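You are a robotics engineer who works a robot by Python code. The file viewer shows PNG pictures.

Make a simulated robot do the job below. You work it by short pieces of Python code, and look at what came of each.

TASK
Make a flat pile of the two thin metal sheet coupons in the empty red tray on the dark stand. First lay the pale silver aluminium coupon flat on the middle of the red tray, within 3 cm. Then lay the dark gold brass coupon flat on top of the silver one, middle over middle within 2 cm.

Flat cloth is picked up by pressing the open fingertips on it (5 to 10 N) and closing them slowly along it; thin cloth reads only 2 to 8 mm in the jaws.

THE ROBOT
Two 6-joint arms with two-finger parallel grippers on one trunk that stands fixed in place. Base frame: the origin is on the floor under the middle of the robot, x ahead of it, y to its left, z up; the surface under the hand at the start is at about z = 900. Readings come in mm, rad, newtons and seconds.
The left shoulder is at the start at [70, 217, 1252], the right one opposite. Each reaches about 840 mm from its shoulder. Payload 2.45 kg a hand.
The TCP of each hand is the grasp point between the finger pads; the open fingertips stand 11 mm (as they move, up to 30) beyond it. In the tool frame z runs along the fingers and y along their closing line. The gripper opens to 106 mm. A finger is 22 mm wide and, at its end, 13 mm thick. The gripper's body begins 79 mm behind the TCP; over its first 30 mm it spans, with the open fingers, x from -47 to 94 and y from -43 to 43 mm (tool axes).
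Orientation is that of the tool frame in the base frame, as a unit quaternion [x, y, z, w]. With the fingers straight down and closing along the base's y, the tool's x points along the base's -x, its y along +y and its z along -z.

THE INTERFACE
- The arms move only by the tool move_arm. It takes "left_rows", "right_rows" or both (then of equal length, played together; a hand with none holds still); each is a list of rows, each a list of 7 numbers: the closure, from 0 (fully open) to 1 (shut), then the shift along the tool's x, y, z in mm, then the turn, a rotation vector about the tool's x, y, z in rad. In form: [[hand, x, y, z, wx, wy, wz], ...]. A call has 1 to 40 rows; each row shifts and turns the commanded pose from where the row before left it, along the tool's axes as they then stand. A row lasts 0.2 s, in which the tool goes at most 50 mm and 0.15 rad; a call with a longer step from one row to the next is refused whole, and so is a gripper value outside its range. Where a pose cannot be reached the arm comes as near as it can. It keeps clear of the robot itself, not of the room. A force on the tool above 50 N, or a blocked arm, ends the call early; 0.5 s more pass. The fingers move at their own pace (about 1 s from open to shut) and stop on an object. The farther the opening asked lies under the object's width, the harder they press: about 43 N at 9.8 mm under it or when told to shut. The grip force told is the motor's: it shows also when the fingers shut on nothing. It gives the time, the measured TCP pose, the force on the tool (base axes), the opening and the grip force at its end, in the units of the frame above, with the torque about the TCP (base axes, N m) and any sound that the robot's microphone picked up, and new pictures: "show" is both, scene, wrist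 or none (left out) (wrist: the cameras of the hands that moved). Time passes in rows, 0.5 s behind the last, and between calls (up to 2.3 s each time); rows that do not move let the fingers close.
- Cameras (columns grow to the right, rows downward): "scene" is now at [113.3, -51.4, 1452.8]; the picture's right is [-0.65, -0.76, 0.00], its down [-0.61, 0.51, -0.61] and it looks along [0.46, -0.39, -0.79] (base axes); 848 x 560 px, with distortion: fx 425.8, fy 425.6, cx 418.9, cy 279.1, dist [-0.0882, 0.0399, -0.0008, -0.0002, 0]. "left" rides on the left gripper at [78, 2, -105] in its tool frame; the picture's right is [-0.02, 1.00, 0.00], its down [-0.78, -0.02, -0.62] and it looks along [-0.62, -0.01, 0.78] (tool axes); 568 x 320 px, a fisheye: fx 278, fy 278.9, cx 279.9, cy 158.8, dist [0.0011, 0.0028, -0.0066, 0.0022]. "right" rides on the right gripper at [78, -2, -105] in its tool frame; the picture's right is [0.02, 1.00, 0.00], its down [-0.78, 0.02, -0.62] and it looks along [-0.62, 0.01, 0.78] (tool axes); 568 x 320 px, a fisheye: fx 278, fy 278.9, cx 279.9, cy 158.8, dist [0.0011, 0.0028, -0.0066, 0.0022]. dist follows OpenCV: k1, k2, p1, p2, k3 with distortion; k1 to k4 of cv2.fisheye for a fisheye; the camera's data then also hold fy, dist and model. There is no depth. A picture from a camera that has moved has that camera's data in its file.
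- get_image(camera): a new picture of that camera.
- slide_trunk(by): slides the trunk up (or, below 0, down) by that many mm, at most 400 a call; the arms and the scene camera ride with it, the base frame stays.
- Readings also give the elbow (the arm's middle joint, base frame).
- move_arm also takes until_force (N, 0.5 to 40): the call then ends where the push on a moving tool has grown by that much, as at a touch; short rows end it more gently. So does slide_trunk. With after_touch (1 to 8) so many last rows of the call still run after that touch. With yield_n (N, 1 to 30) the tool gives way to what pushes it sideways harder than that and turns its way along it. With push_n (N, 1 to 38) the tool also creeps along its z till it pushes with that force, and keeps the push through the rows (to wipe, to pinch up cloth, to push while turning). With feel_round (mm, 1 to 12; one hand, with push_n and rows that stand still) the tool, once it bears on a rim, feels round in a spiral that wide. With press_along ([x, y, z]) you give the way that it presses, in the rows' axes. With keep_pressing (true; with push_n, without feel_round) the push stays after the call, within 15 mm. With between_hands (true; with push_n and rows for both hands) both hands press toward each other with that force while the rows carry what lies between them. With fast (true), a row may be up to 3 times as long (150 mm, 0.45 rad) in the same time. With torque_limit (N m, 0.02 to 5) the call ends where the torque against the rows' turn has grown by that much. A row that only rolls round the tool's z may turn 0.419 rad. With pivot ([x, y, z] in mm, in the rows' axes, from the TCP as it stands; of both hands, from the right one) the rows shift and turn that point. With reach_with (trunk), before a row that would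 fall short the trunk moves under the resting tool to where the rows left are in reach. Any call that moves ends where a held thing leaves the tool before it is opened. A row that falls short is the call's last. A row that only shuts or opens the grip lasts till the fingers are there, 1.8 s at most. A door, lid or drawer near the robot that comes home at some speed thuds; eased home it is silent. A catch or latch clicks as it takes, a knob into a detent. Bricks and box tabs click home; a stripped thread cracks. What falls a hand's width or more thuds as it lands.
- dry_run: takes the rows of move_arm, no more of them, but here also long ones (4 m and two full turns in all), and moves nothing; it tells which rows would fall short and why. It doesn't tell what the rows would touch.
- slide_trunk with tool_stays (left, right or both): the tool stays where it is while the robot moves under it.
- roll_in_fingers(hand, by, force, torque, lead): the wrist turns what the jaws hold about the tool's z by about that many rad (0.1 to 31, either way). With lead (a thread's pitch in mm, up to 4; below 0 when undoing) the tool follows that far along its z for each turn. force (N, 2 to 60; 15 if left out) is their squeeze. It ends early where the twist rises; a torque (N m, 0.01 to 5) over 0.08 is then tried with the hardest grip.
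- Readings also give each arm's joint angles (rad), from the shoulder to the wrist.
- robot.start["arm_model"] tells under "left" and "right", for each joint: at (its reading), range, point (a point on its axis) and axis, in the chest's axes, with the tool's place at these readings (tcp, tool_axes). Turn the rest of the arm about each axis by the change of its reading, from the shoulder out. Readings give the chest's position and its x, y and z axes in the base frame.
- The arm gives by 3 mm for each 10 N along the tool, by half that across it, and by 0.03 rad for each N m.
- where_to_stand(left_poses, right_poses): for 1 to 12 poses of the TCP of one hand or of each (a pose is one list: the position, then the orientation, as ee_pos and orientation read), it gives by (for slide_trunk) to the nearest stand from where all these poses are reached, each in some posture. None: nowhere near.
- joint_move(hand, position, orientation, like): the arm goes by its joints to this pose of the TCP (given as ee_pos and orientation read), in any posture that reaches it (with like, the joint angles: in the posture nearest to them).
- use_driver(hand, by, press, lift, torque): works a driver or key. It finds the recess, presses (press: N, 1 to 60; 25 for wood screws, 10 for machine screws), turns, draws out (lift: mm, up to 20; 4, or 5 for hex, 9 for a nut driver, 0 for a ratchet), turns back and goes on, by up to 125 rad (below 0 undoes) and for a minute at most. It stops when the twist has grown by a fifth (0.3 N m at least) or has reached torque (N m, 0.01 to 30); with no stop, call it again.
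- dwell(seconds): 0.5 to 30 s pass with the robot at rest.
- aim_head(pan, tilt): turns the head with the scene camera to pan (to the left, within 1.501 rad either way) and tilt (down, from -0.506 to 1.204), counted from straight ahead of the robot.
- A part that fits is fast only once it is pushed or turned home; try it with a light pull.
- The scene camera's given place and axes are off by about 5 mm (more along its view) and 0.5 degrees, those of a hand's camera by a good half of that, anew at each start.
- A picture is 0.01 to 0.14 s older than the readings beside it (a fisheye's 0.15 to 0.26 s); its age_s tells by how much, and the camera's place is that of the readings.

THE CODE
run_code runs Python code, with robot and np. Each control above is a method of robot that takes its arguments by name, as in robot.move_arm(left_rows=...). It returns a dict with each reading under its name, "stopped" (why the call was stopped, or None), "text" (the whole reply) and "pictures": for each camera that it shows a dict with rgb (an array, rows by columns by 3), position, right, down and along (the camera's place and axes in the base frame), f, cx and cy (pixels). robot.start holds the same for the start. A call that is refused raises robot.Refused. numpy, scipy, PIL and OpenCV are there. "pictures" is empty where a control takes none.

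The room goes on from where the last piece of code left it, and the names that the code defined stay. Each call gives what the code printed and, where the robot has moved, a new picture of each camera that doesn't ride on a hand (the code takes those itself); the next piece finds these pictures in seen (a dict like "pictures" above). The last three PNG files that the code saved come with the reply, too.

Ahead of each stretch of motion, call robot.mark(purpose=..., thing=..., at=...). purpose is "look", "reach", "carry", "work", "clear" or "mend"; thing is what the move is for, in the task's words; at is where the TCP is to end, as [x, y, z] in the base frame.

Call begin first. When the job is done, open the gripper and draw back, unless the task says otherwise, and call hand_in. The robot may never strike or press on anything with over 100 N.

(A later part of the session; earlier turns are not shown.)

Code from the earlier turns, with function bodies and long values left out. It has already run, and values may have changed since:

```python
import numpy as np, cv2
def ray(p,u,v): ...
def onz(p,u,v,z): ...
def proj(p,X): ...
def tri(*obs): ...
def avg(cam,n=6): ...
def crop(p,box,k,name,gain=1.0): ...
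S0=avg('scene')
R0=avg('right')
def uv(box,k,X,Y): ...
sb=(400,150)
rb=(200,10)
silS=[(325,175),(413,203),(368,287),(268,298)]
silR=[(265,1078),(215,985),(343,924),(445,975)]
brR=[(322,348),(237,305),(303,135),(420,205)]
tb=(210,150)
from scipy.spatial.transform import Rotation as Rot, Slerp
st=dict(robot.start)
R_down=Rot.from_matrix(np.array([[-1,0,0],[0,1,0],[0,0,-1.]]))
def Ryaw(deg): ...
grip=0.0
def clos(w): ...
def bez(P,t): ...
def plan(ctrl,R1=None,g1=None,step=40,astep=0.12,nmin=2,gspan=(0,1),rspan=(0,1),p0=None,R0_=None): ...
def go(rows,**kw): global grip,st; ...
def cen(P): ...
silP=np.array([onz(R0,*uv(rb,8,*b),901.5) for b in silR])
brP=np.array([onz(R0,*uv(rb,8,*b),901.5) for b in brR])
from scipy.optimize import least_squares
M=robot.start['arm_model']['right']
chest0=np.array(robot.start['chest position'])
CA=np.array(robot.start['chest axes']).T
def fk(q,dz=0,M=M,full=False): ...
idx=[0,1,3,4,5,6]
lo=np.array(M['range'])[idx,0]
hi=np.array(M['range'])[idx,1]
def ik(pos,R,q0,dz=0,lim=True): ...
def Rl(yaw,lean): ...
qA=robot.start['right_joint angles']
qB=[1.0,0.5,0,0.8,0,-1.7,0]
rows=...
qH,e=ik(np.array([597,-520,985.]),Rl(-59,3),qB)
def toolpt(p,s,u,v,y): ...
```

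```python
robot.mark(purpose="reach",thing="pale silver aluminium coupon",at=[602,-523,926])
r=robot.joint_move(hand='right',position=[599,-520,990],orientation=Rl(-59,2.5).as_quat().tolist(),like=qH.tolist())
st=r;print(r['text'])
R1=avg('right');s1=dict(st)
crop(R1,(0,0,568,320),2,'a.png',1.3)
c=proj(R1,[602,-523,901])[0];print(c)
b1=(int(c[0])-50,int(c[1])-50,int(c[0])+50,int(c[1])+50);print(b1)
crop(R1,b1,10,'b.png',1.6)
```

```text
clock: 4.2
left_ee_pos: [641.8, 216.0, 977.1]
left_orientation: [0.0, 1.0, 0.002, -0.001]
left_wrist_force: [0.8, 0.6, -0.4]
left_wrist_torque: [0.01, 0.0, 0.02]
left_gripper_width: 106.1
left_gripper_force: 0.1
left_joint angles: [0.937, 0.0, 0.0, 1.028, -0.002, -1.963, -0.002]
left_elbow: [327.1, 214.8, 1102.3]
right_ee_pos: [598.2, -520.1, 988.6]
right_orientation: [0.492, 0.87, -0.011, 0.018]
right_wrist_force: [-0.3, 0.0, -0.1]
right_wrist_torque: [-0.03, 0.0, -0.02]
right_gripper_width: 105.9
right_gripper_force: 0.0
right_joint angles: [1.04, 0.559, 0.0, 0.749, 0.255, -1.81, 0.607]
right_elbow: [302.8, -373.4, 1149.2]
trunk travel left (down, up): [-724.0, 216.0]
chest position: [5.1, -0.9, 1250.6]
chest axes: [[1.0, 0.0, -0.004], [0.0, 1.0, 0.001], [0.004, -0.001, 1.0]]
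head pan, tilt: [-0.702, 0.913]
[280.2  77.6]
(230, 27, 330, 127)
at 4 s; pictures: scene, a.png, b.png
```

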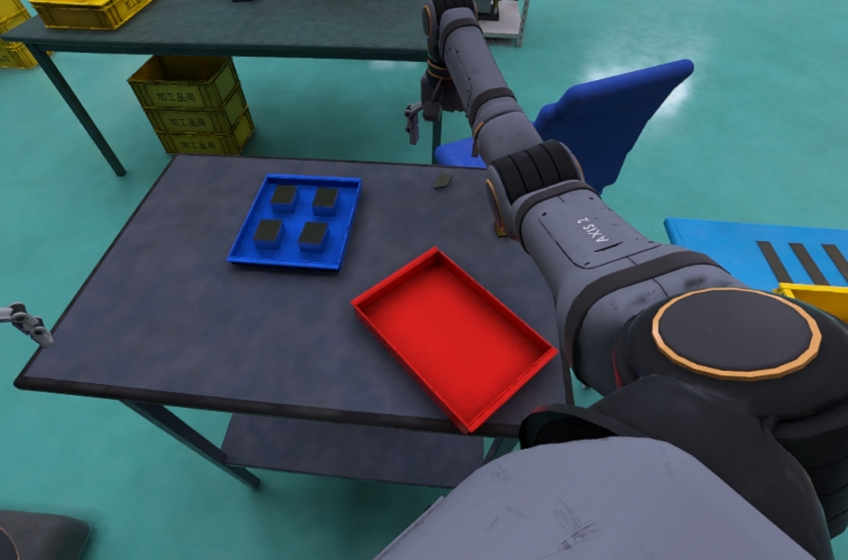

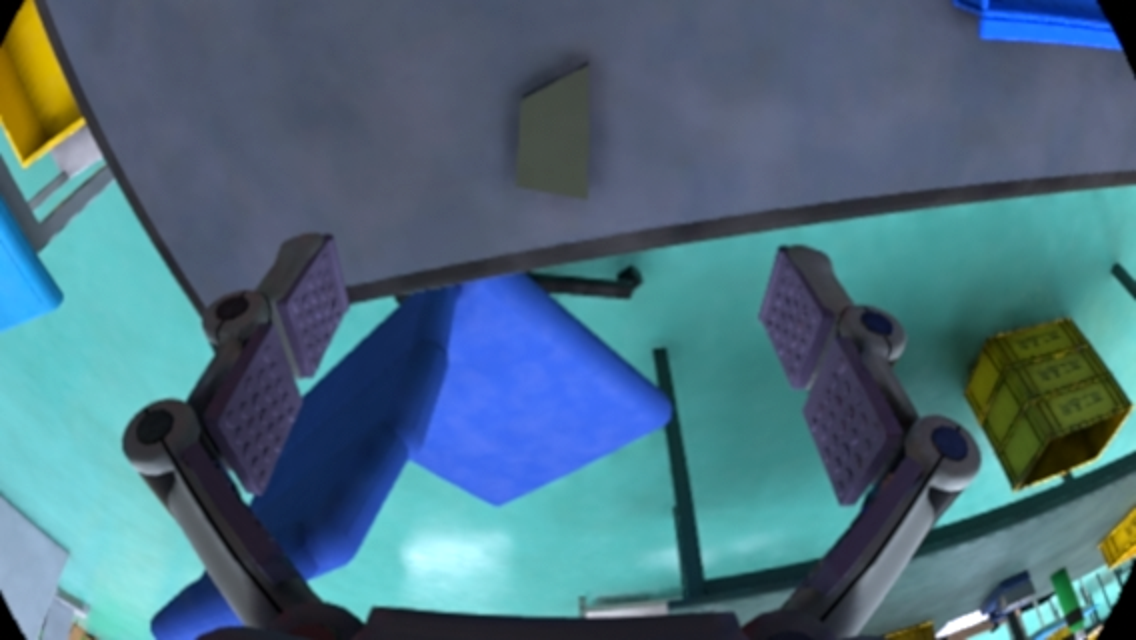

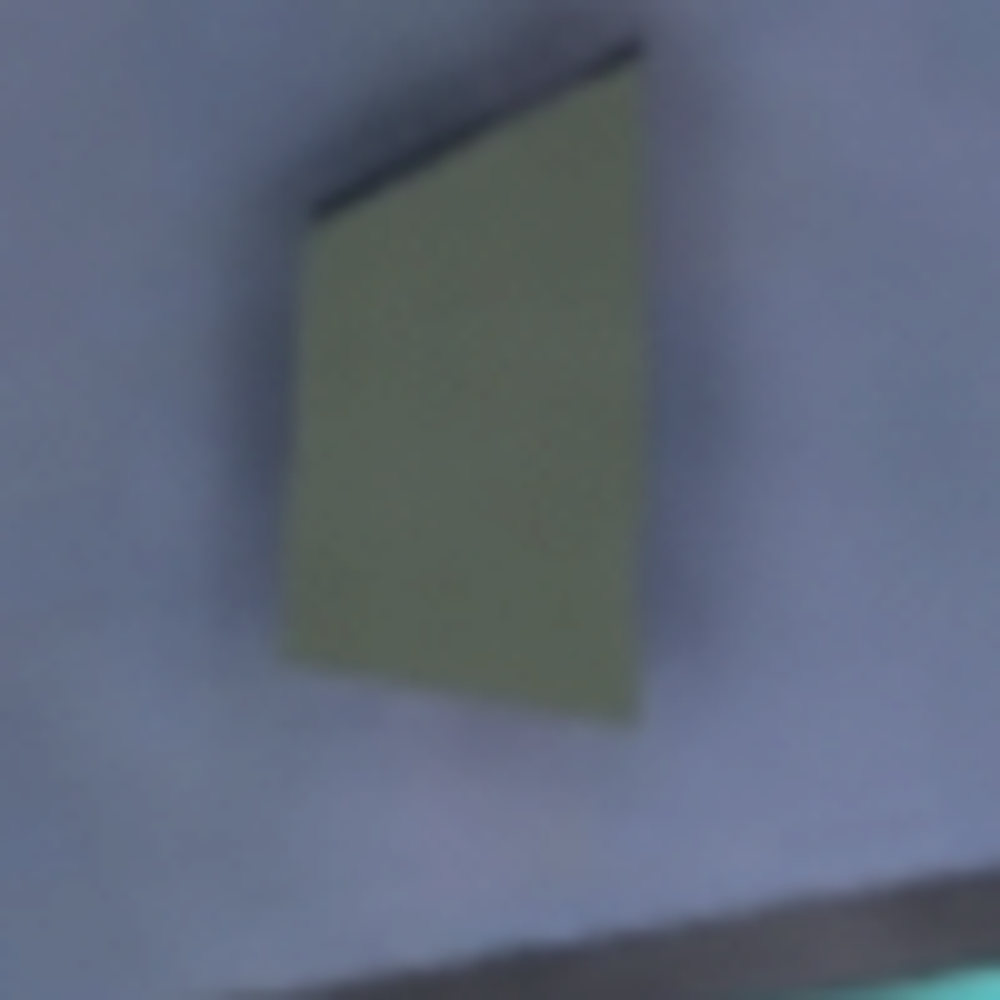

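```python
sil1=[(640,728),(280,657),(308,228),(645,60)]
for a,b,c in zip(silS,silR,sil1):
    print(tri((S0,*uv(sb,8,*a)),(R0,*uv(rb,8,*b)),(R1,*uv(b1,10,*c))),tri((R0,*uv(rb,8,*b)),(R1,*uv(b1,10,*c))))
for z in(901,903,905):
    P=np.array([onz(R1,*uv(b1,10,*c),z) for c in sil1]);print(P,cen(P))
def edges(P):
    for i in range(len(P)):
        d=P[(i+1)%len(P)]-P[i];print(round(np.linalg.norm(d),1),round(np.degrees(np.arctan2(d[1],d[0]))%180,1))
edges(P)
# fingertip midpoint as the camera sees it
print(toolpt(R1,s1,331/2,236/2,-53),toolpt(R1,s1,349/2,303/2,-53),toolpt(R1,s1,779/2,247/2,53),toolpt(R1,s1,758/2,315/2,53))
rows=plan([(600,-523,922)],Rl(-59,2.5),clos(40))
print(robot.dry_run(right_rows=rows)['text'])
crop(seen['scene'],(660,200,848,330),6,'a.png',1.2)
crop(R1,(120,105,450,205),4,'b.png',1.6)
```

```text
(array([ 620.9, -535.4,  903. ]), [2.2, 3.2, 2.9]) (array([ 621.5, -534.6,  904. ]), [2.8, 2.8])
(array([ 594.6, -543.7,  905.2]), [0.4, 3.2, 3.0]) (array([ 594.5, -543.3,  906.1]), [3.1, 3.1])
(array([ 578.7, -513.3,  904.9]), [0.8, 3.4, 3.1]) (array([ 578.5, -512.9,  906.7]), [3.2, 3.2])
(array([ 591.1, -490.8,  906. ]), [1.4, 3.6, 3.5]) (array([ 590.9, -490.3,  908.2]), [3.4, 3.4])
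[[ 620.7 -533.1  901. ]
 [ 593.8 -542.7  901. ]
 [ 578.1 -511.5  901. ]
 [ 591.3 -488.3  901. ]] [ 597.1 -518.9]
[[ 620.  -532.3  903. ]
 [ 593.4 -541.8  903. ]
 [ 577.8 -510.9  903. ]
 [ 590.9 -487.9  903. ]] [ 596.6 -518.2]
[[ 619.4 -531.4  905. ]
 [ 593.1 -540.8  905. ]
 [ 577.6 -510.2  905. ]
 [ 590.6 -487.5  905. ]] [ 596.2 -517.5]
27.9 19.6
34.2 116.8
26.2 60.3
52.5 123.3
[ 14.2 -53.    1.5] [ -6.7 -53.    2.8] [14.8 53.  -0.4] [-6.4 53.   0.6]
every row is in reach
at 4 s; pictures: scene, a.png, b.png
```

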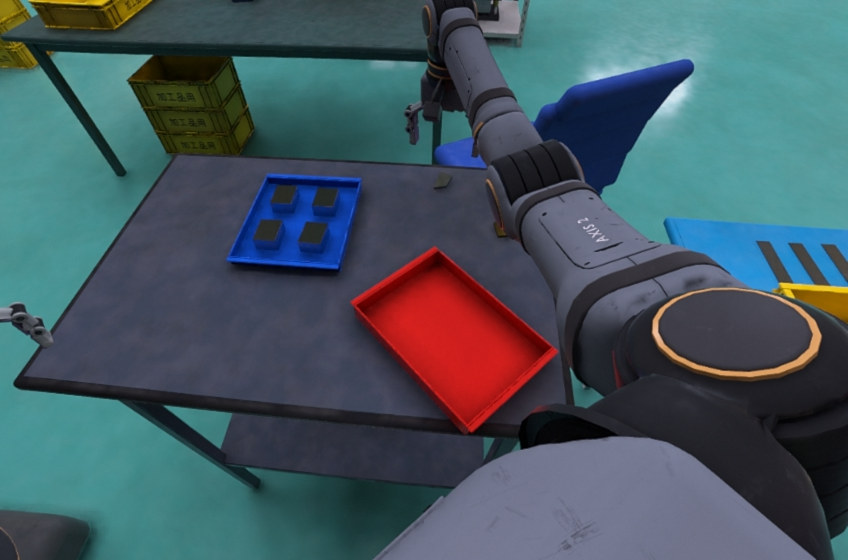

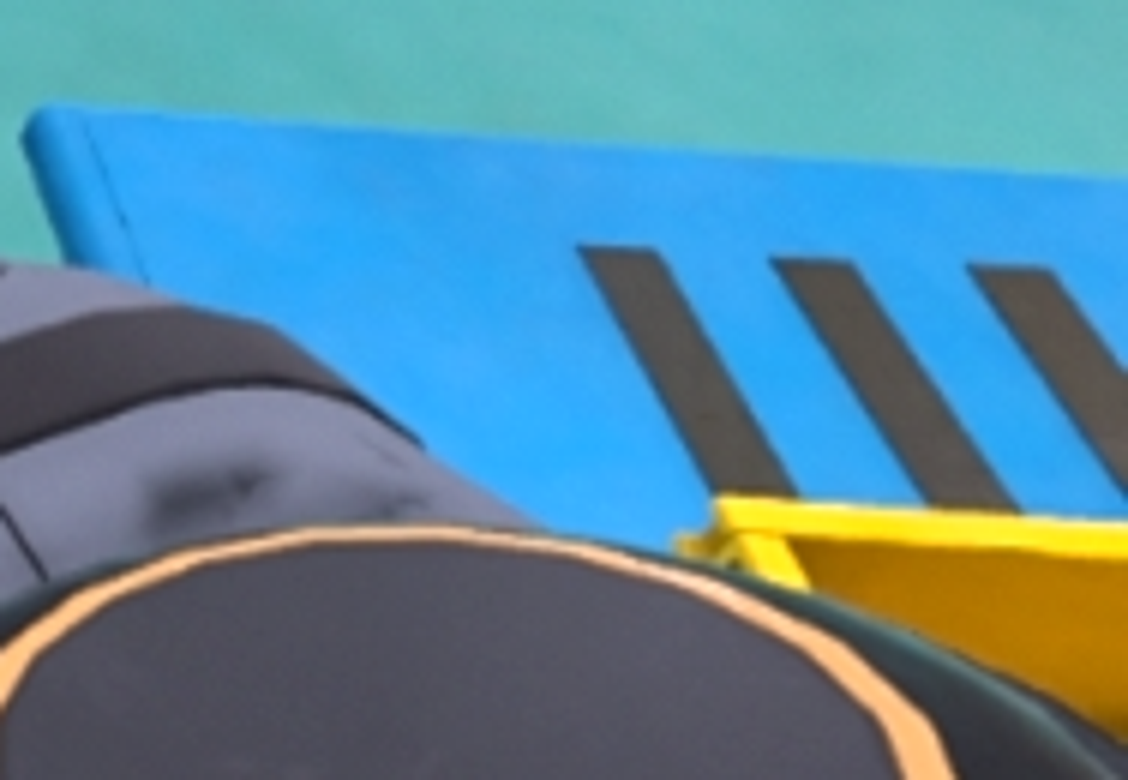

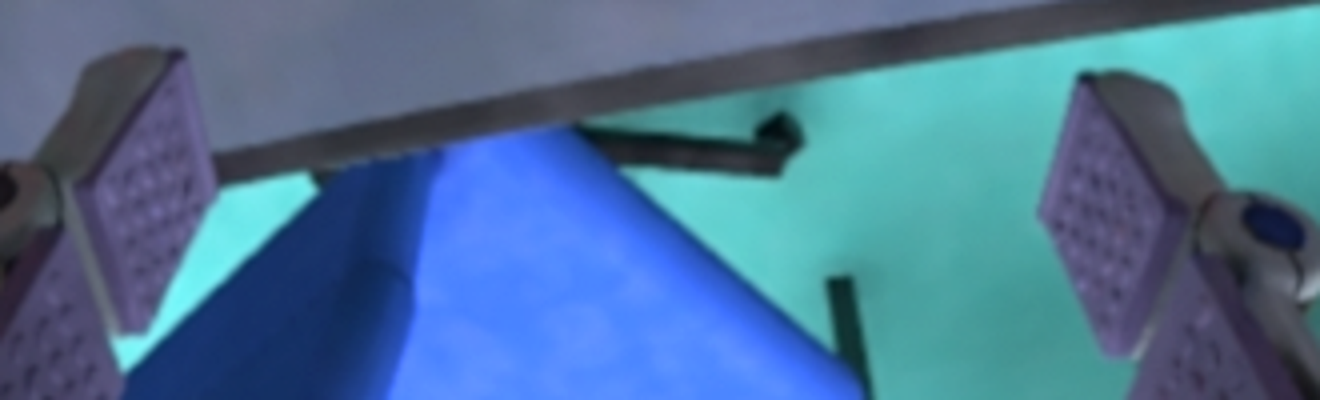

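```python
for l in(0,.5,1):
    print(l,np.round(ik(np.array([597,-519,922.]),Rl(-60,l),st['right_joint angles'])[0],2).tolist(),robot.dry_run(right_rows=plan([(597,-519,918)],Rl(-60,l),clos(40)))['text'])
robot.mark(purpose="reach",thing="pale silver aluminium coupon",at=[596,-518,927])
r=go(plan([(596,-517.5,941)],Rl(-60,0.7),clos(40),step=15))
R2=avg('right');s2=dict(st)
crop(R2,(170,30,390,200),6,'a.png',1.6)
print(st['right_joint angles'])
```

```text
0 [1.1, 0.53, 0.0, 0.45, 0.23, -1.6, 0.58] every row is in reach
0.5 [1.07, 0.53, 0.0, 0.48, 0.24, -1.61, 0.58] every row is in reach
1 [1.05, 0.53, 0.0, 0.52, 0.24, -1.61, 0.59] every row is in reach
stopped None | pos [597.0, -516.9, 940.4] eul [0.3, -0.75, -60.0] F [0.2, -0.3, 0.0] T [-0.01, 0.0, 0.02] w 40.4 gf 0.0
[1.002, 0.548, 0.0, 0.661, 0.284, -1.71, 0.616]
at 6 s; pictures: scene, a.png
```

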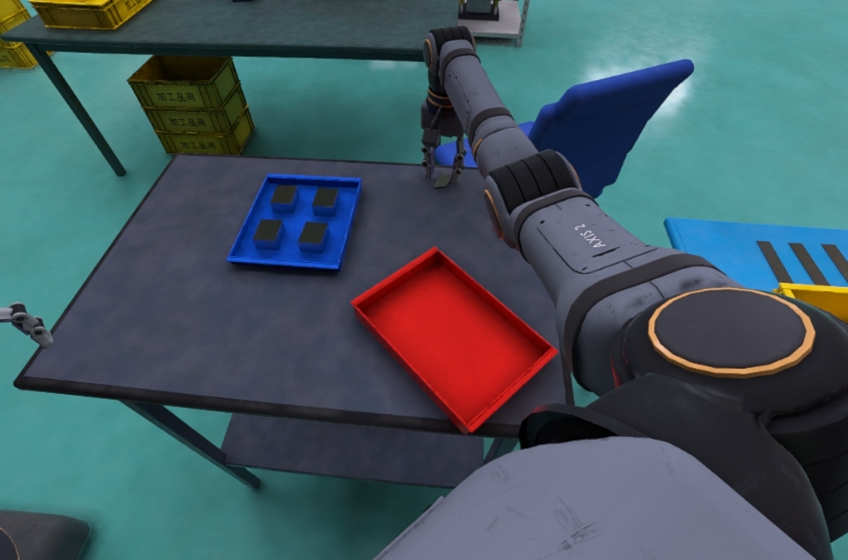

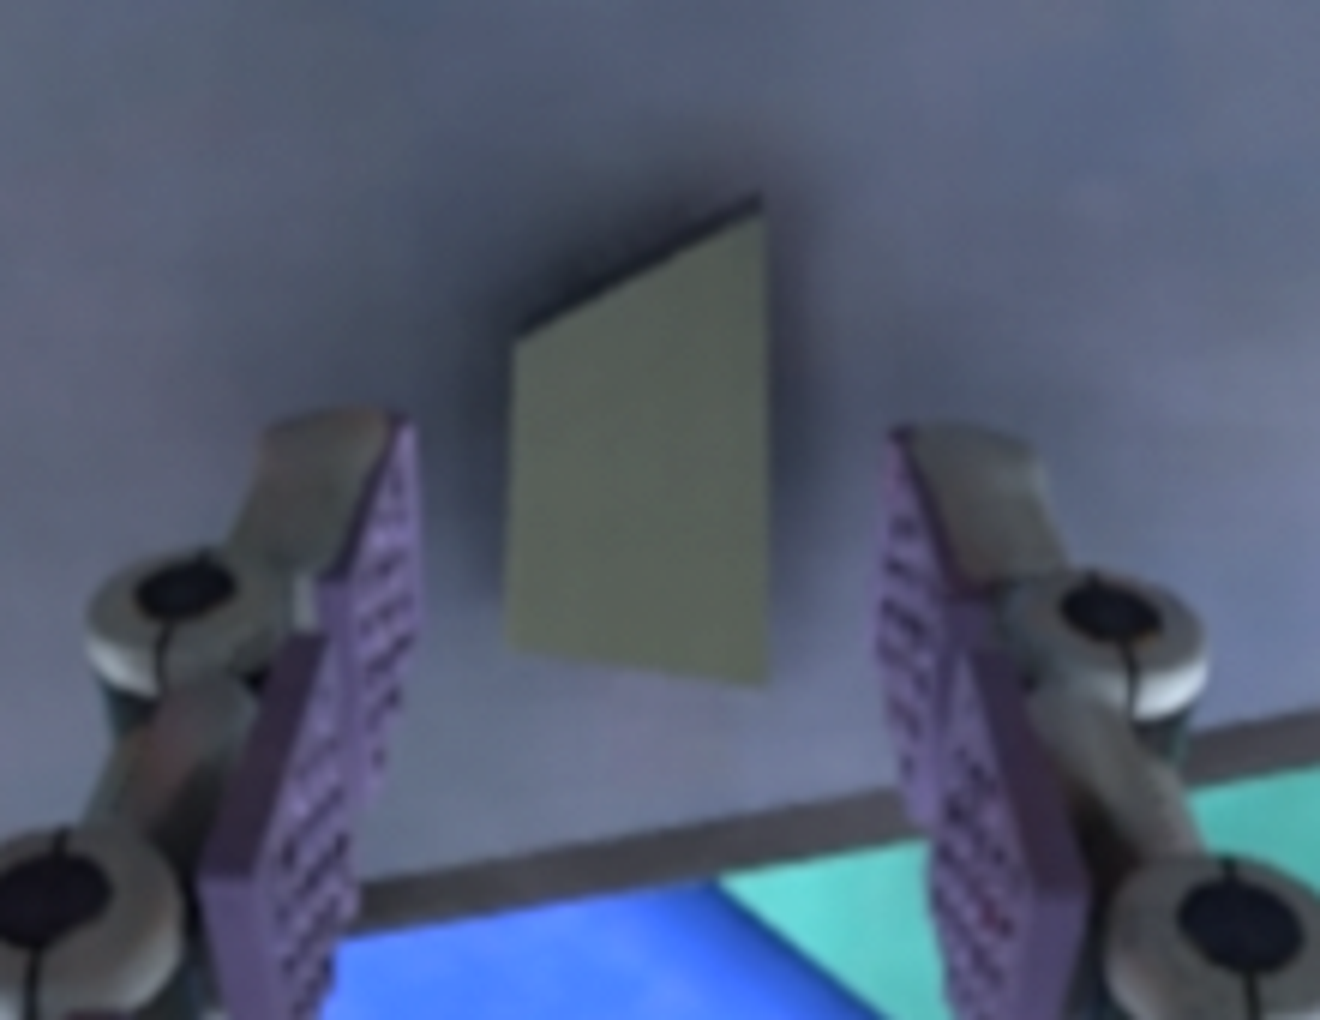

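```python
b2=(170,30)
sil2=[(770,689),(505,646),(515,347),(766,213)]
for c,d in zip(sil1,sil2): print(tri((R1,*uv(b1,10,*c)),(R2,*uv(b2,6,*d))))
P=np.array([onz(R2,*uv(b2,6,*c),903) for c in sil2]);print(P,cen(P));edges(P)
def toolax(p,s,u,v,ax,val):
    o,d=ray(p,u,v);Rm=Rot.from_quat(s['right_orientation']).inv();o=Rm.apply(o-s['right_ee_pos']);d=Rm.apply(d);return o+d*(val-o[ax])/d[ax]
print('tips',toolax(R2,s2,*uv(b2,6,415,420),0,11),toolax(R2,s2,*uv(b2,6,888,432),0,11),toolax(R2,s2,*uv(b2,6,425,605),0,-11),toolax(R2,s2,*uv(b2,6,872,617),0,-11))
bb=(120,105)
print('open',toolax(R1,s1,*uv(bb,4,186,52),0,11),toolax(R1,s1,*uv(bb,4,1078,76),0,11),toolax(R1,s1,*uv(bb,4,220,190),0,-11),toolax(R1,s1,*uv(bb,4,1037,212),0,-11))
Rm=Rot.from_quat(s2['right_orientation']).inv()
print(Rm.apply(P-s2['right_ee_pos']),Rm.apply(np.r_[cen(P),903]-s2['right_ee_pos']))
```

```text
(array([ 618.1, -529.9,  908.6]), [0.1, 0.1])
(array([ 592.1, -538.7,  909.4]), [0.2, 0.2])
(array([ 576.4, -507.2,  914.4]), [0.1, 0.1])
(array([ 589.3, -486.5,  910.8]), [0.3, 0.3])
[[ 620.5 -533.2  903. ]
 [ 593.6 -542.9  903. ]
 [ 578.2 -512.2  903. ]
 [ 591.  -488.8  903. ]] [ 597.  -519.3]
28.6 19.8
34.3 116.7
26.8 61.2
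53.3 123.6
tips [ 11.  -22.6  27.4] [11.  20.  26.8] [-11.  -23.3  30.8] [-11.   20.9  30.1]
open [ 11.  -55.5   7.4] [11.  55.9  5.8] [-11.  -55.5   7.9] [-11.   55.8   6.4]
[[-25.4  12.   37.8]
 [-20.3 -16.2  37.6]
 [ 13.9 -14.2  37.1]
 [ 27.8   8.7  37.1]] [-1.5 -1.4 37.4]
at 6 s; pictures: none, as the robot has not moved
```

```python
def vert(steps,g=None):
    Rm=Rot.from_quat(st['right_orientation']).inv();g=grip if g is None else g
    return [[g,*map(float,Rm.apply([0,0,-d])),0,0,0] for d in steps]
r=go(vert([3,2.5,1.5]+[1]*10),until_force=2.0)
print(r['text'])
R3=avg('right',4);s3=dict(st)
crop(R3,(170,30,390,200),6,'a.png',1.6)
```

```text
stopped stopped in row 12 (right hand): the force on the tool changed by as much as was asked; the commanded pose now lies on the row's line, as far along as the tool got | pos [595.2, -517.7, 928.8] eul [0.14, -0.71, -59.85] F [-0.1, 0.2, 0.1] T [0.01, 0.0, 0.03] w 40.4 gf 0.0
clock: 8.5
left_ee_pos: [641.9, 215.8, 976.9]
left_orientation: [0.0, 1.0, 0.002, -0.001]
left_wrist_force: [0.3, 0.4, 0.6]
left_wrist_torque: [0.02, 0.02, -0.01]
left_gripper_width: 106.1
left_gripper_force: 0.0
left_joint angles: [0.939, 0.0, 0.0, 1.028, -0.002, -1.963, -0.002]
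left_elbow: [327.5, 215.3, 1100.6]
right_ee_pos: [595.2, -517.7, 928.8]
right_orientation: [0.499, 0.867, -0.002, 0.006]
right_wrist_force: [-0.1, 0.2, 0.1]
right_wrist_torque: [0.01, 0.0, 0.03]
right_gripper_width: 40.4
right_gripper_force: 0.0
right_joint angles: [0.995, 0.545, 0.0, 0.637, 0.284, -1.679, 0.613]
right_elbow: [300.2, -374.4, 1140.2]
right joints allow a turn about the tool's z of: [2.269, -3.491]
trunk travel left (down, up): [-724.0, 216.0]
chest position: [5.2, -1.0, 1250.6]
chest axes: [[1.0, 0.0, -0.0041], [0.0, 1.0, 0.0011], [0.0041, -0.0011, 1.0]]
head pan, tilt: [-0.702, 0.913]
stopped in row 12 (right hand): the force on the tool changed by as much as was asked; the commanded pose now lies on the row's line, as far along as the tool got
at 9 s; pictures: scene, a.png
```

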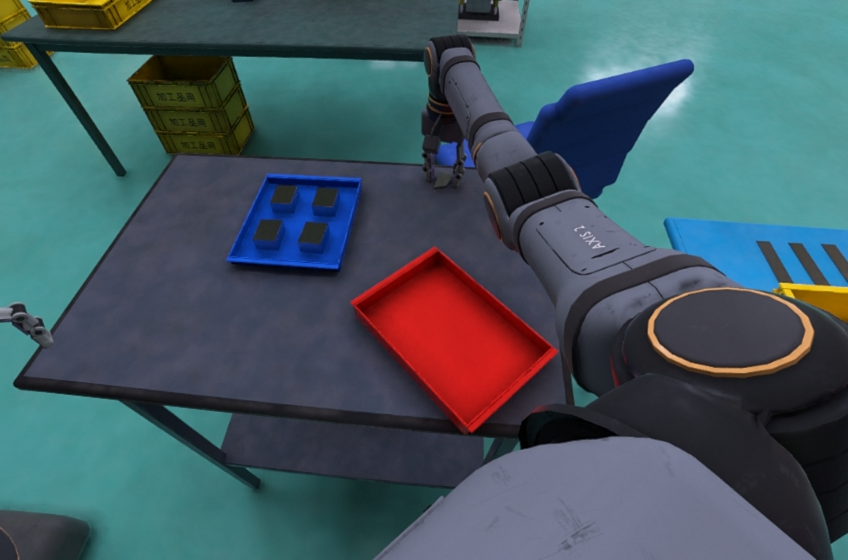

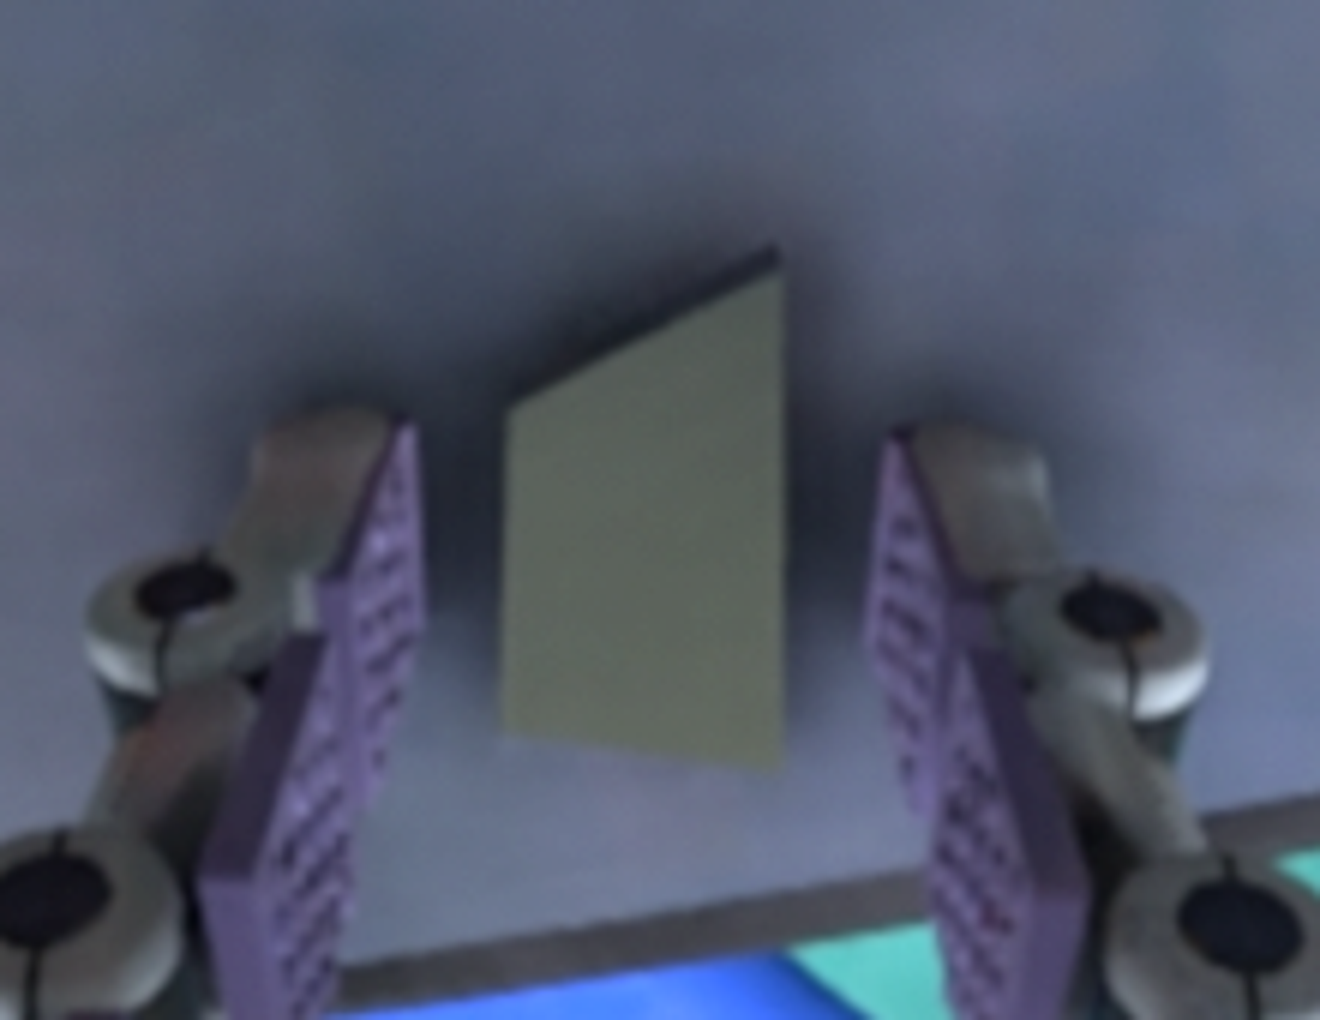

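```python
rows=[[clos(w),0,0,0,0,0,0] for w in(34,28,23,19.5,19.5)]
r=go(rows)
R4=avg('right',4);s4=dict(st)
crop(R4,(170,30,390,200),6,'a.png',1.6)
# dry run of carry
for yaw in(-60,-45,-30):
    rows=plan([(595,-517,1020),(500,-420,1000),(335,-298,1030),(329,-292,946)],Rl(yaw,.7),step=42)
    print(yaw,len(rows),robot.dry_run(right_rows=rows)['text'])
p0=np.array(st['right_ee_pos']);q=st['right_joint angles']
for t in np.linspace(0,1,15):
    X=bez([p0,(595,-517,1020),(500,-420,1000),(335,-298,1030),(329,-292,946)],t);q,e=ik(X-[3.6,0,-1],Rl(-60+15*t,.7),q);print(X,np.round(q,2).tolist(),round(e,1))
```

```text
stopped None | pos [596.8, -518.1, 930.0] eul [0.03, -0.51, -60.0] F [-0.5, 0.5, 1.7] T [-0.04, 0.01, -0.02] w 25.2 gf 18.3
-60 15 right hand would fall short: row 5, 6, 7, 8, 9 (row 5: joint 5 at its end (1 is at the shoulder); short by 8.0 mm and 0.0 rad; another posture of the arm reaches the last pose; with reach_with the robot looks for a place from which the rows are in reach)
-45 15 right hand would fall short: row 5, 6, 7, 8, 9 (row 5: joint 5 at its end (1 is at the shoulder); short by 7.0 mm and 0.0 rad; another posture of the arm reaches the last pose; with reach_with the robot looks for a place from which the rows are in reach)
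-30 15 right hand would fall short: row 5, 6, 7, 8, 9, 10 (row 5: joint 5 at its end (1 is at the shoulder); short by 7.0 mm and 0.017 rad; another posture of the arm reaches the last pose; with reach_with the robot looks for a place from which the rows are in reach)
[ 596.8 -518.1  930. ] [1.02, 0.54, 0.0, 0.59, 0.27, -1.67, 0.6] 0.0
[ 593.5 -515.   952.6] [0.99, 0.55, 0.0, 0.7, 0.29, -1.75, 0.61] 0.0
[ 584.7 -506.6  969.7] [0.93, 0.57, 0.0, 0.86, 0.34, -1.84, 0.63] 0.0
[ 570.9 -493.7  982.5] [0.85, 0.6, 0.0, 1.03, 0.4, -1.93, 0.67] 0.0
[ 552.6 -477.   991.7] [0.75, 0.63, 0.0, 1.21, 0.48, -2.0, 0.73] 0.0
[ 530.5 -457.2  998.3] [0.61, 0.7, 0.0, 1.41, 0.64, -2.01, 0.83] 14.0
[ 505.3 -435.2 1002.5] [0.47, 0.8, 0.0, 1.61, 0.81, -2.01, 0.97] 18.6
[ 477.9 -411.9 1004.8] [0.36, 0.88, 0.0, 1.78, 0.95, -2.01, 1.09] 15.6
[ 449.3 -388.1 1005.1] [0.28, 0.94, 0.0, 1.92, 1.04, -2.01, 1.2] 9.2
[ 420.9 -364.8 1003.4] [0.21, 0.98, 0.0, 2.04, 1.11, -2.01, 1.3] 1.9
[ 393.7 -343.   999.3] [0.11, 1.08, 0.0, 2.17, 1.2, -1.93, 1.41] 0.0
[ 369.4 -323.7  992.4] [-0.01, 1.24, 0.0, 2.28, 1.29, -1.77, 1.51] 0.0
[ 349.3 -308.   981.8] [-0.14, 1.44, 0.0, 2.36, 1.37, -1.56, 1.6] 0.0
[ 335.3 -297.1  966.7] [-0.25, 1.57, 0.0, 2.41, 1.37, -1.41, 1.66] 0.1
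[ 329. -292.  946.] [-0.24, 1.26, 0.0, 2.41, 1.17, -1.63, 1.57] 0.0
at 10 s; pictures: scene, a.png
```

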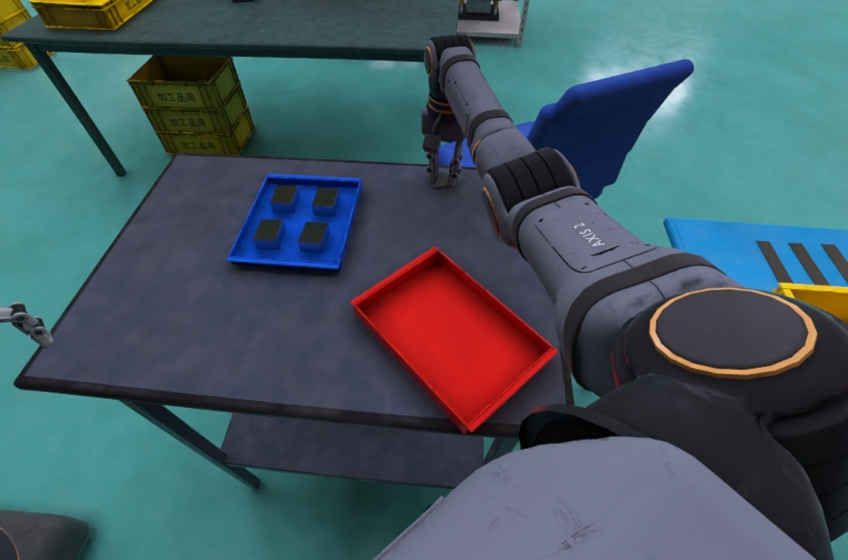

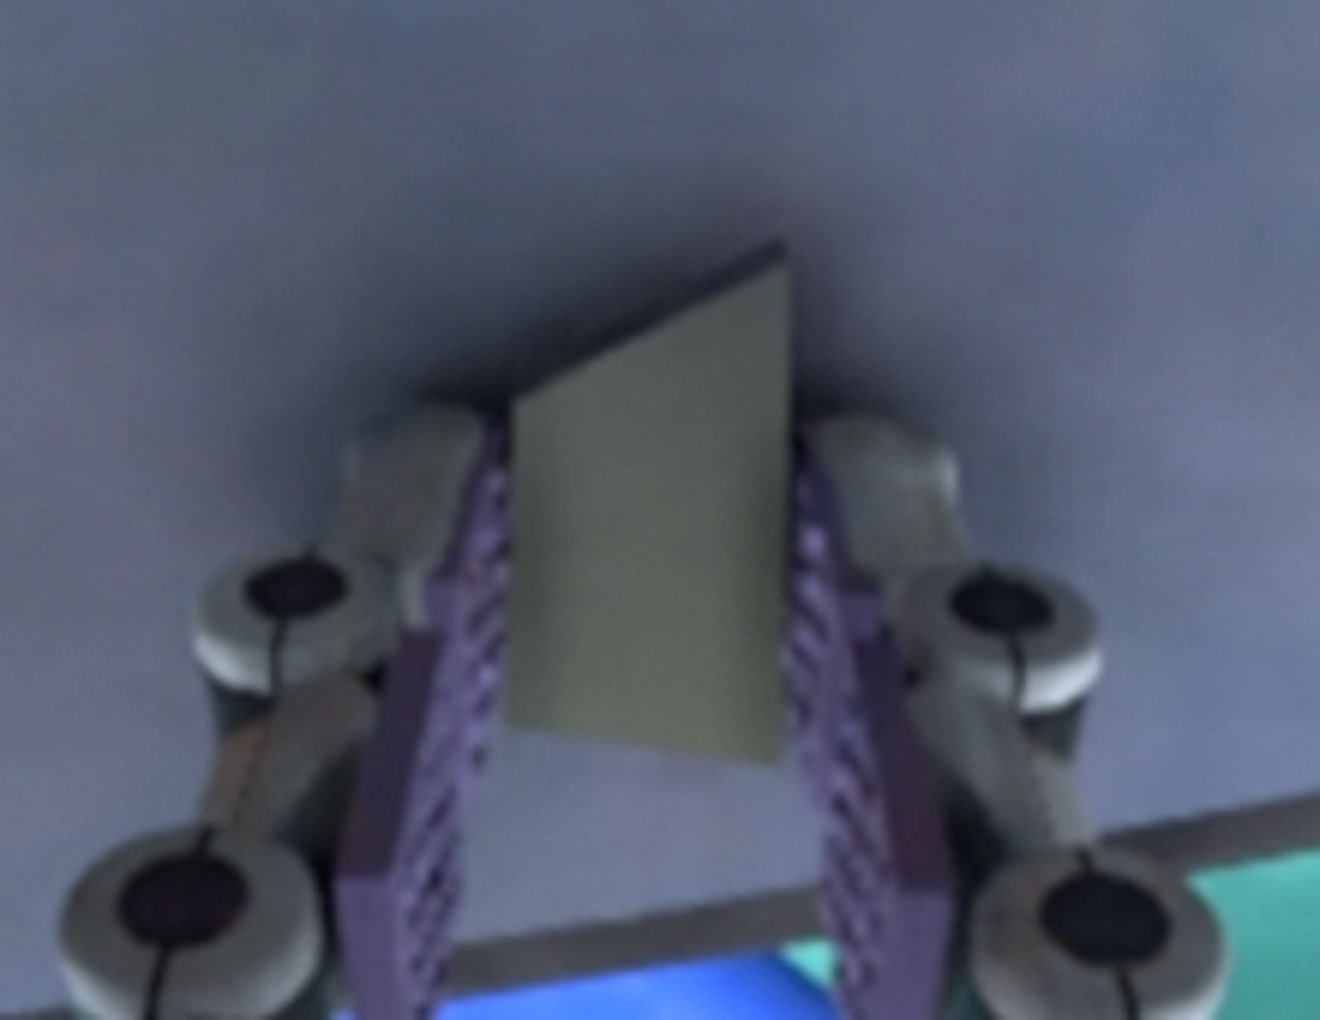

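```python
def plan2(way,R1,g1=None,step=40,bump=0,gspan=(0,1),rspan=(0,1),show=True):
    p0=np.array(st['right_ee_pos'],float);Ra=Rot.from_quat(st['right_orientation']);g1=grip if g1 is None else g1
    from scipy.interpolate import BSpline
    Cp=np.array([p0]+list(way),float);k=min(3,len(Cp)-1)
    kn=np.r_[[0]*k,np.linspace(0,1,len(Cp)-k+1),[1]*k];C=BSpline(kn,Cp,k)(np.linspace(0,1,600))
    L=np.r_[0,np.cumsum(np.linalg.norm(np.diff(C,axis=0),axis=1))];sl=Slerp([0,1],Rot.concatenate([Ra,R1]))
    for n in range(2,41):
        tt=np.arange(n+1)/n; s=0.85*(0.5-0.5*np.cos(np.pi*tt))+0.15*tt
        P=np.stack([np.interp(s*L[-1],L,C[:,i]) for i in range(3)],1)
        Rs=sl(np.clip((s-rspan[0])/(rspan[1]-rspan[0]),0,1))*Rot.from_rotvec(np.outer(-np.radians(bump)*np.sin(np.pi*s)**2,[0,1,0]))
        G=grip+(g1-grip)*np.clip((s-gspan[0])/(gspan[1]-gspan[0]),0,1)
        rows=[[float(G[i+1]),*map(float,Rs[i].inv().apply(P[i+1]-P[i])),*map(float,(Rs[i].inv()*Rs[i+1]).as_rotvec())] for i in range(n)]
        a=np.array(rows)
        if np.linalg.norm(a[:,1:4],axis=1).max()<=step and np.linalg.norm(a[:,4:],axis=1).max()<=.13: break
    if show:
        q=st['right_joint angles']
        for i in range(n+1):
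            q,e=ik(P[i]-[2,0,-1],Rs[i],q);print(P[i],np.round(q,2).tolist(),round(e,1))
    return rows
rows=plan2([(596,-517,972),(545,-470,982),(450,-385,985),(390,-335,985),(333,-294,962),(329,-291,945)],Rl(-30,.5),bump=4,rspan=(.08,.95),step=38)
print(robot.dry_run(right_rows=rows)['text'])
```

```text
[ 596.8 -518.1  930. ] [1.04, 0.54, 0.0, 0.56, 0.26, -1.65, 0.6] 0.0
[ 596.4 -517.7  936.8] [1.04, 0.54, 0.0, 0.59, 0.26, -1.68, 0.6] 0.0
[ 594.1 -515.4  949.4] [1.01, 0.55, 0.0, 0.67, 0.28, -1.73, 0.62] 0.0
[ 585.8 -507.7  964.4] [0.94, 0.57, 0.0, 0.83, 0.32, -1.82, 0.65] 0.0
[ 569.8 -493.   974.6] [0.83, 0.59, 0.0, 1.04, 0.4, -1.91, 0.69] 0.0
[ 548.9 -474.   979.2] [0.7, 0.63, 0.0, 1.26, 0.49, -1.97, 0.74] 0.0
[ 525.1 -452.4  981.5] [0.57, 0.68, 0.0, 1.46, 0.59, -2.01, 0.81] 1.3
[ 499.3 -429.2  983.1] [0.43, 0.74, 0.0, 1.66, 0.71, -2.01, 0.89] 4.5
[ 472.5 -405.4  984.1] [0.32, 0.81, 0.0, 1.82, 0.82, -2.01, 0.97] 3.3
[ 445.4 -381.8  984.7] [0.24, 0.86, 0.0, 1.96, 0.91, -2.01, 1.03] 0.4
[ 419.  -359.5  984.1] [0.15, 0.94, 0.0, 2.08, 1.01, -1.97, 1.11] 0.0
[ 393.9 -339.4  981. ] [0.06, 1.03, 0.0, 2.18, 1.1, -1.91, 1.17] 0.0
[ 371.6 -322.4  975.3] [-0.03, 1.12, 0.0, 2.26, 1.17, -1.82, 1.22] 0.0
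[ 353.1 -308.6  968. ] [-0.11, 1.21, 0.0, 2.33, 1.21, -1.73, 1.26] 0.0
[ 339.4 -298.6  959.6] [-0.17, 1.25, 0.0, 2.38, 1.22, -1.67, 1.28] 0.0
[ 331.5 -292.9  951. ] [-0.21, 1.24, 0.0, 2.4, 1.18, -1.66, 1.3] 0.0
[ 329. -291.  945.] [-0.22, 1.2, 0.0, 2.4, 1.14, -1.68, 1.29] 0.0
every row is in reach
at 10 s; pictures: scene
```

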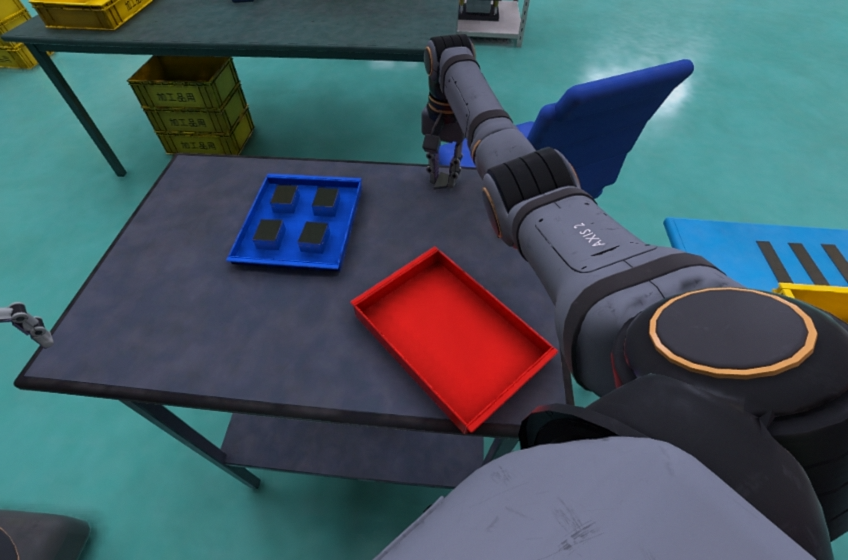

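```python
rows=plan2([(596,-517,972),(545,-470,982),(450,-385,986),(390,-335,986),(332,-293,962),(327,-289,944)],Rl(-30,.5),bump=6,rspan=(.08,.95),step=36,show=False)
d=robot.dry_run(right_rows=rows)['text'];print(d)
assert d.startswith('every')
robot.mark(purpose="carry",thing="pale silver aluminium coupon",at=[327,-289,933])
r=go(rows)
R5=avg('right',4);s5=dict(st)
crop(R5,(170,30,390,200),6,'a.png',1.3)
crop(R5,(0,0,568,320),2,'b.png',1.0)
print(st['right_joint angles'])
```

```text
every row is in reach
stopped stopped in row 17 (right hand): the held thing left the tool; the commanded pose is now the measured one | pos [325.2, -286.5, 943.5] eul [-0.4, -0.7, -30.13] F [0.1, 0.0, -0.5] T [-0.01, 0.04, -0.02] w 20.1 gf 0.0
[-0.218, 1.101, 0.0, 2.419, 1.075, -1.759, 1.272]
at 14 s; pictures: scene, a.png, b.png
```

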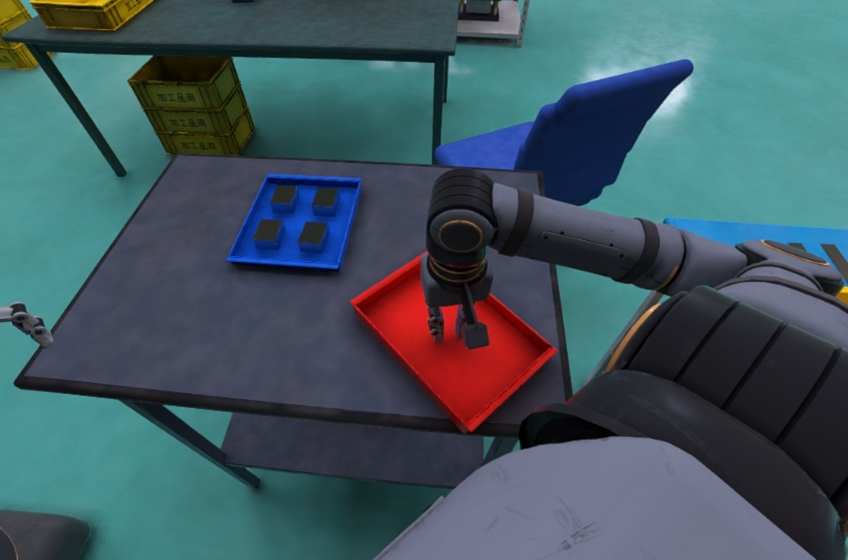

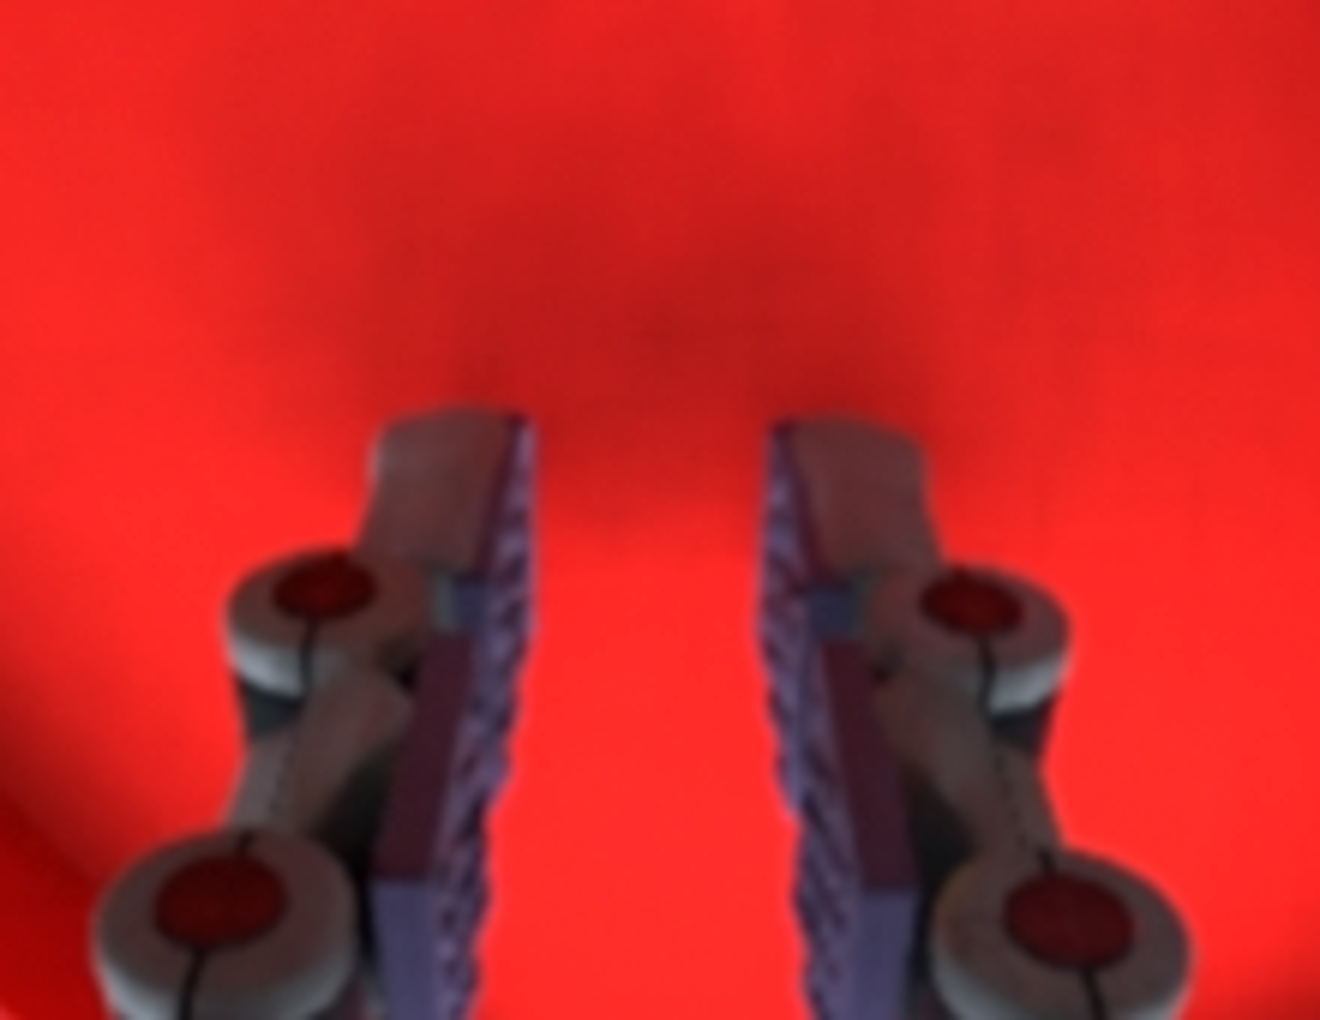

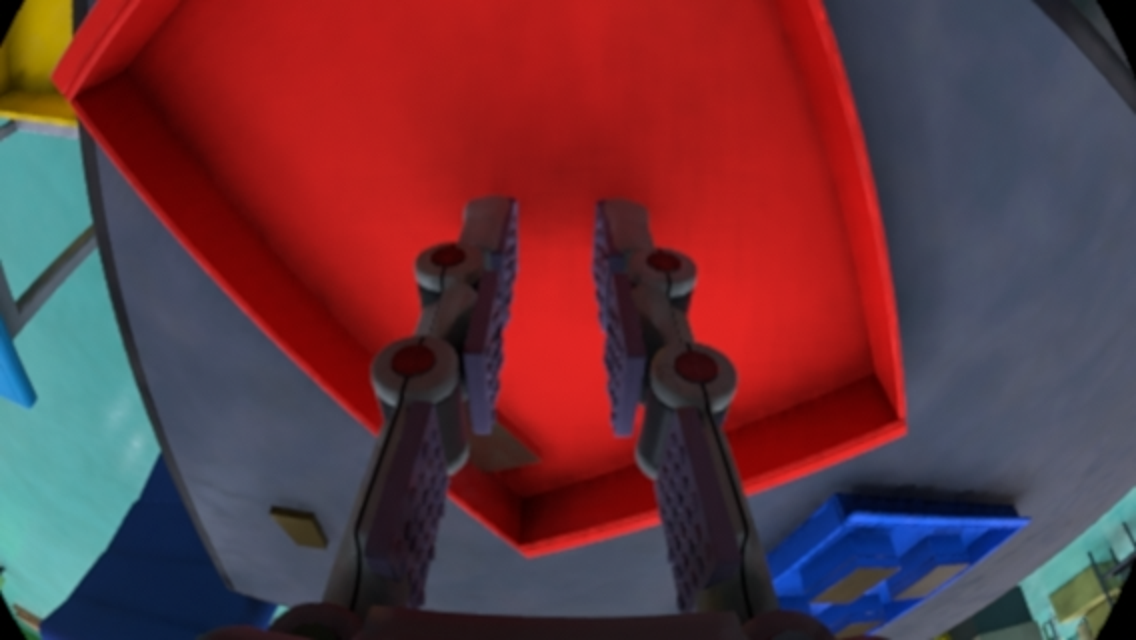

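```python
print(s5['text'])
R5=avg('right',10)
b5=(200,180,320,290)
crop(R5,b5,10,'a.png',2.0)
for a in((543,458),(492,472),(497,420),(470,465)):
    print(onz(R5,a[0]/2,a[1]/2,907))
print('floor corners',[onz(R5,a[0]/2,a[1]/2,903) for a in((523,497),(875,373),(128,70))])
for a,b in(((908,402),(522,543)),((583,622),(898,420)),((1368,785),(72,98))):
    print('rim',tri((S0,*uv(tb,4,*a)),(R5,b[0]/2,b[1]/2)))
L5=avg('left',4)
crop(L5,(0,0,568,320),2,'b.png')
```

```text
clock: 14.0
left_ee_pos: [640.8, 216.1, 976.6]
left_orientation: [0.0, 1.0, 0.001, -0.001]
left_wrist_force: [0.2, 1.1, 0.3]
left_wrist_torque: [-0.04, -0.01, -0.01]
left_gripper_width: 106.1
left_gripper_force: 0.0
left_joint angles: [0.942, 0.0, 0.0, 1.018, -0.002, -1.958, -0.002]
left_elbow: [328.5, 217.3, 1100.3]
right_ee_pos: [325.2, -286.5, 943.5]
right_orientation: [0.26, 0.966, -0.005, 0.005]
right_wrist_force: [0.1, 0.0, -0.5]
right_wrist_torque: [-0.01, 0.04, -0.02]
right_gripper_width: 20.1
right_gripper_force: 0.0
right_joint angles: [-0.218, 1.101, 0.0, 2.419, 1.075, -1.759, 1.272]
right_elbow: [69.2, -482.8, 1112.7]
right joints allow a turn about the tool's z of: [1.745, -4.189]
trunk travel left (down, up): [-724.0, 216.0]
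chest position: [3.9, -0.8, 1251.9]
chest axes: [[1.0, 0.0, -0.0028], [0.0, 1.0, 0.0008], [0.0028, -0.0008, 1.0]]
head pan, tilt: [-0.702, 0.913]
stopped in row 17 (right hand): the held thing left the tool; the commanded pose is now the measured one
[ 419.7 -348.1  907. ]
[ 418.5 -373.2  907. ]
[ 389.9 -351.5  907. ]
[ 409.8 -378.9  907. ]
floor corners [array([ 447.2, -375.2,  903. ]), array([ 447.6, -207. ,  903. ]), array([ 208.4, -377.1,  903. ])]
rim (array([ 447.8, -373.9,  927.9]), [0.8, 0.8])
rim (array([ 442.9, -207.9,  931.2]), [0.6, 0.6])
rim (array([ 209.3, -374. ,  933.3]), [0.7, 0.7])
at 14 s; pictures: a.png, b.png
```

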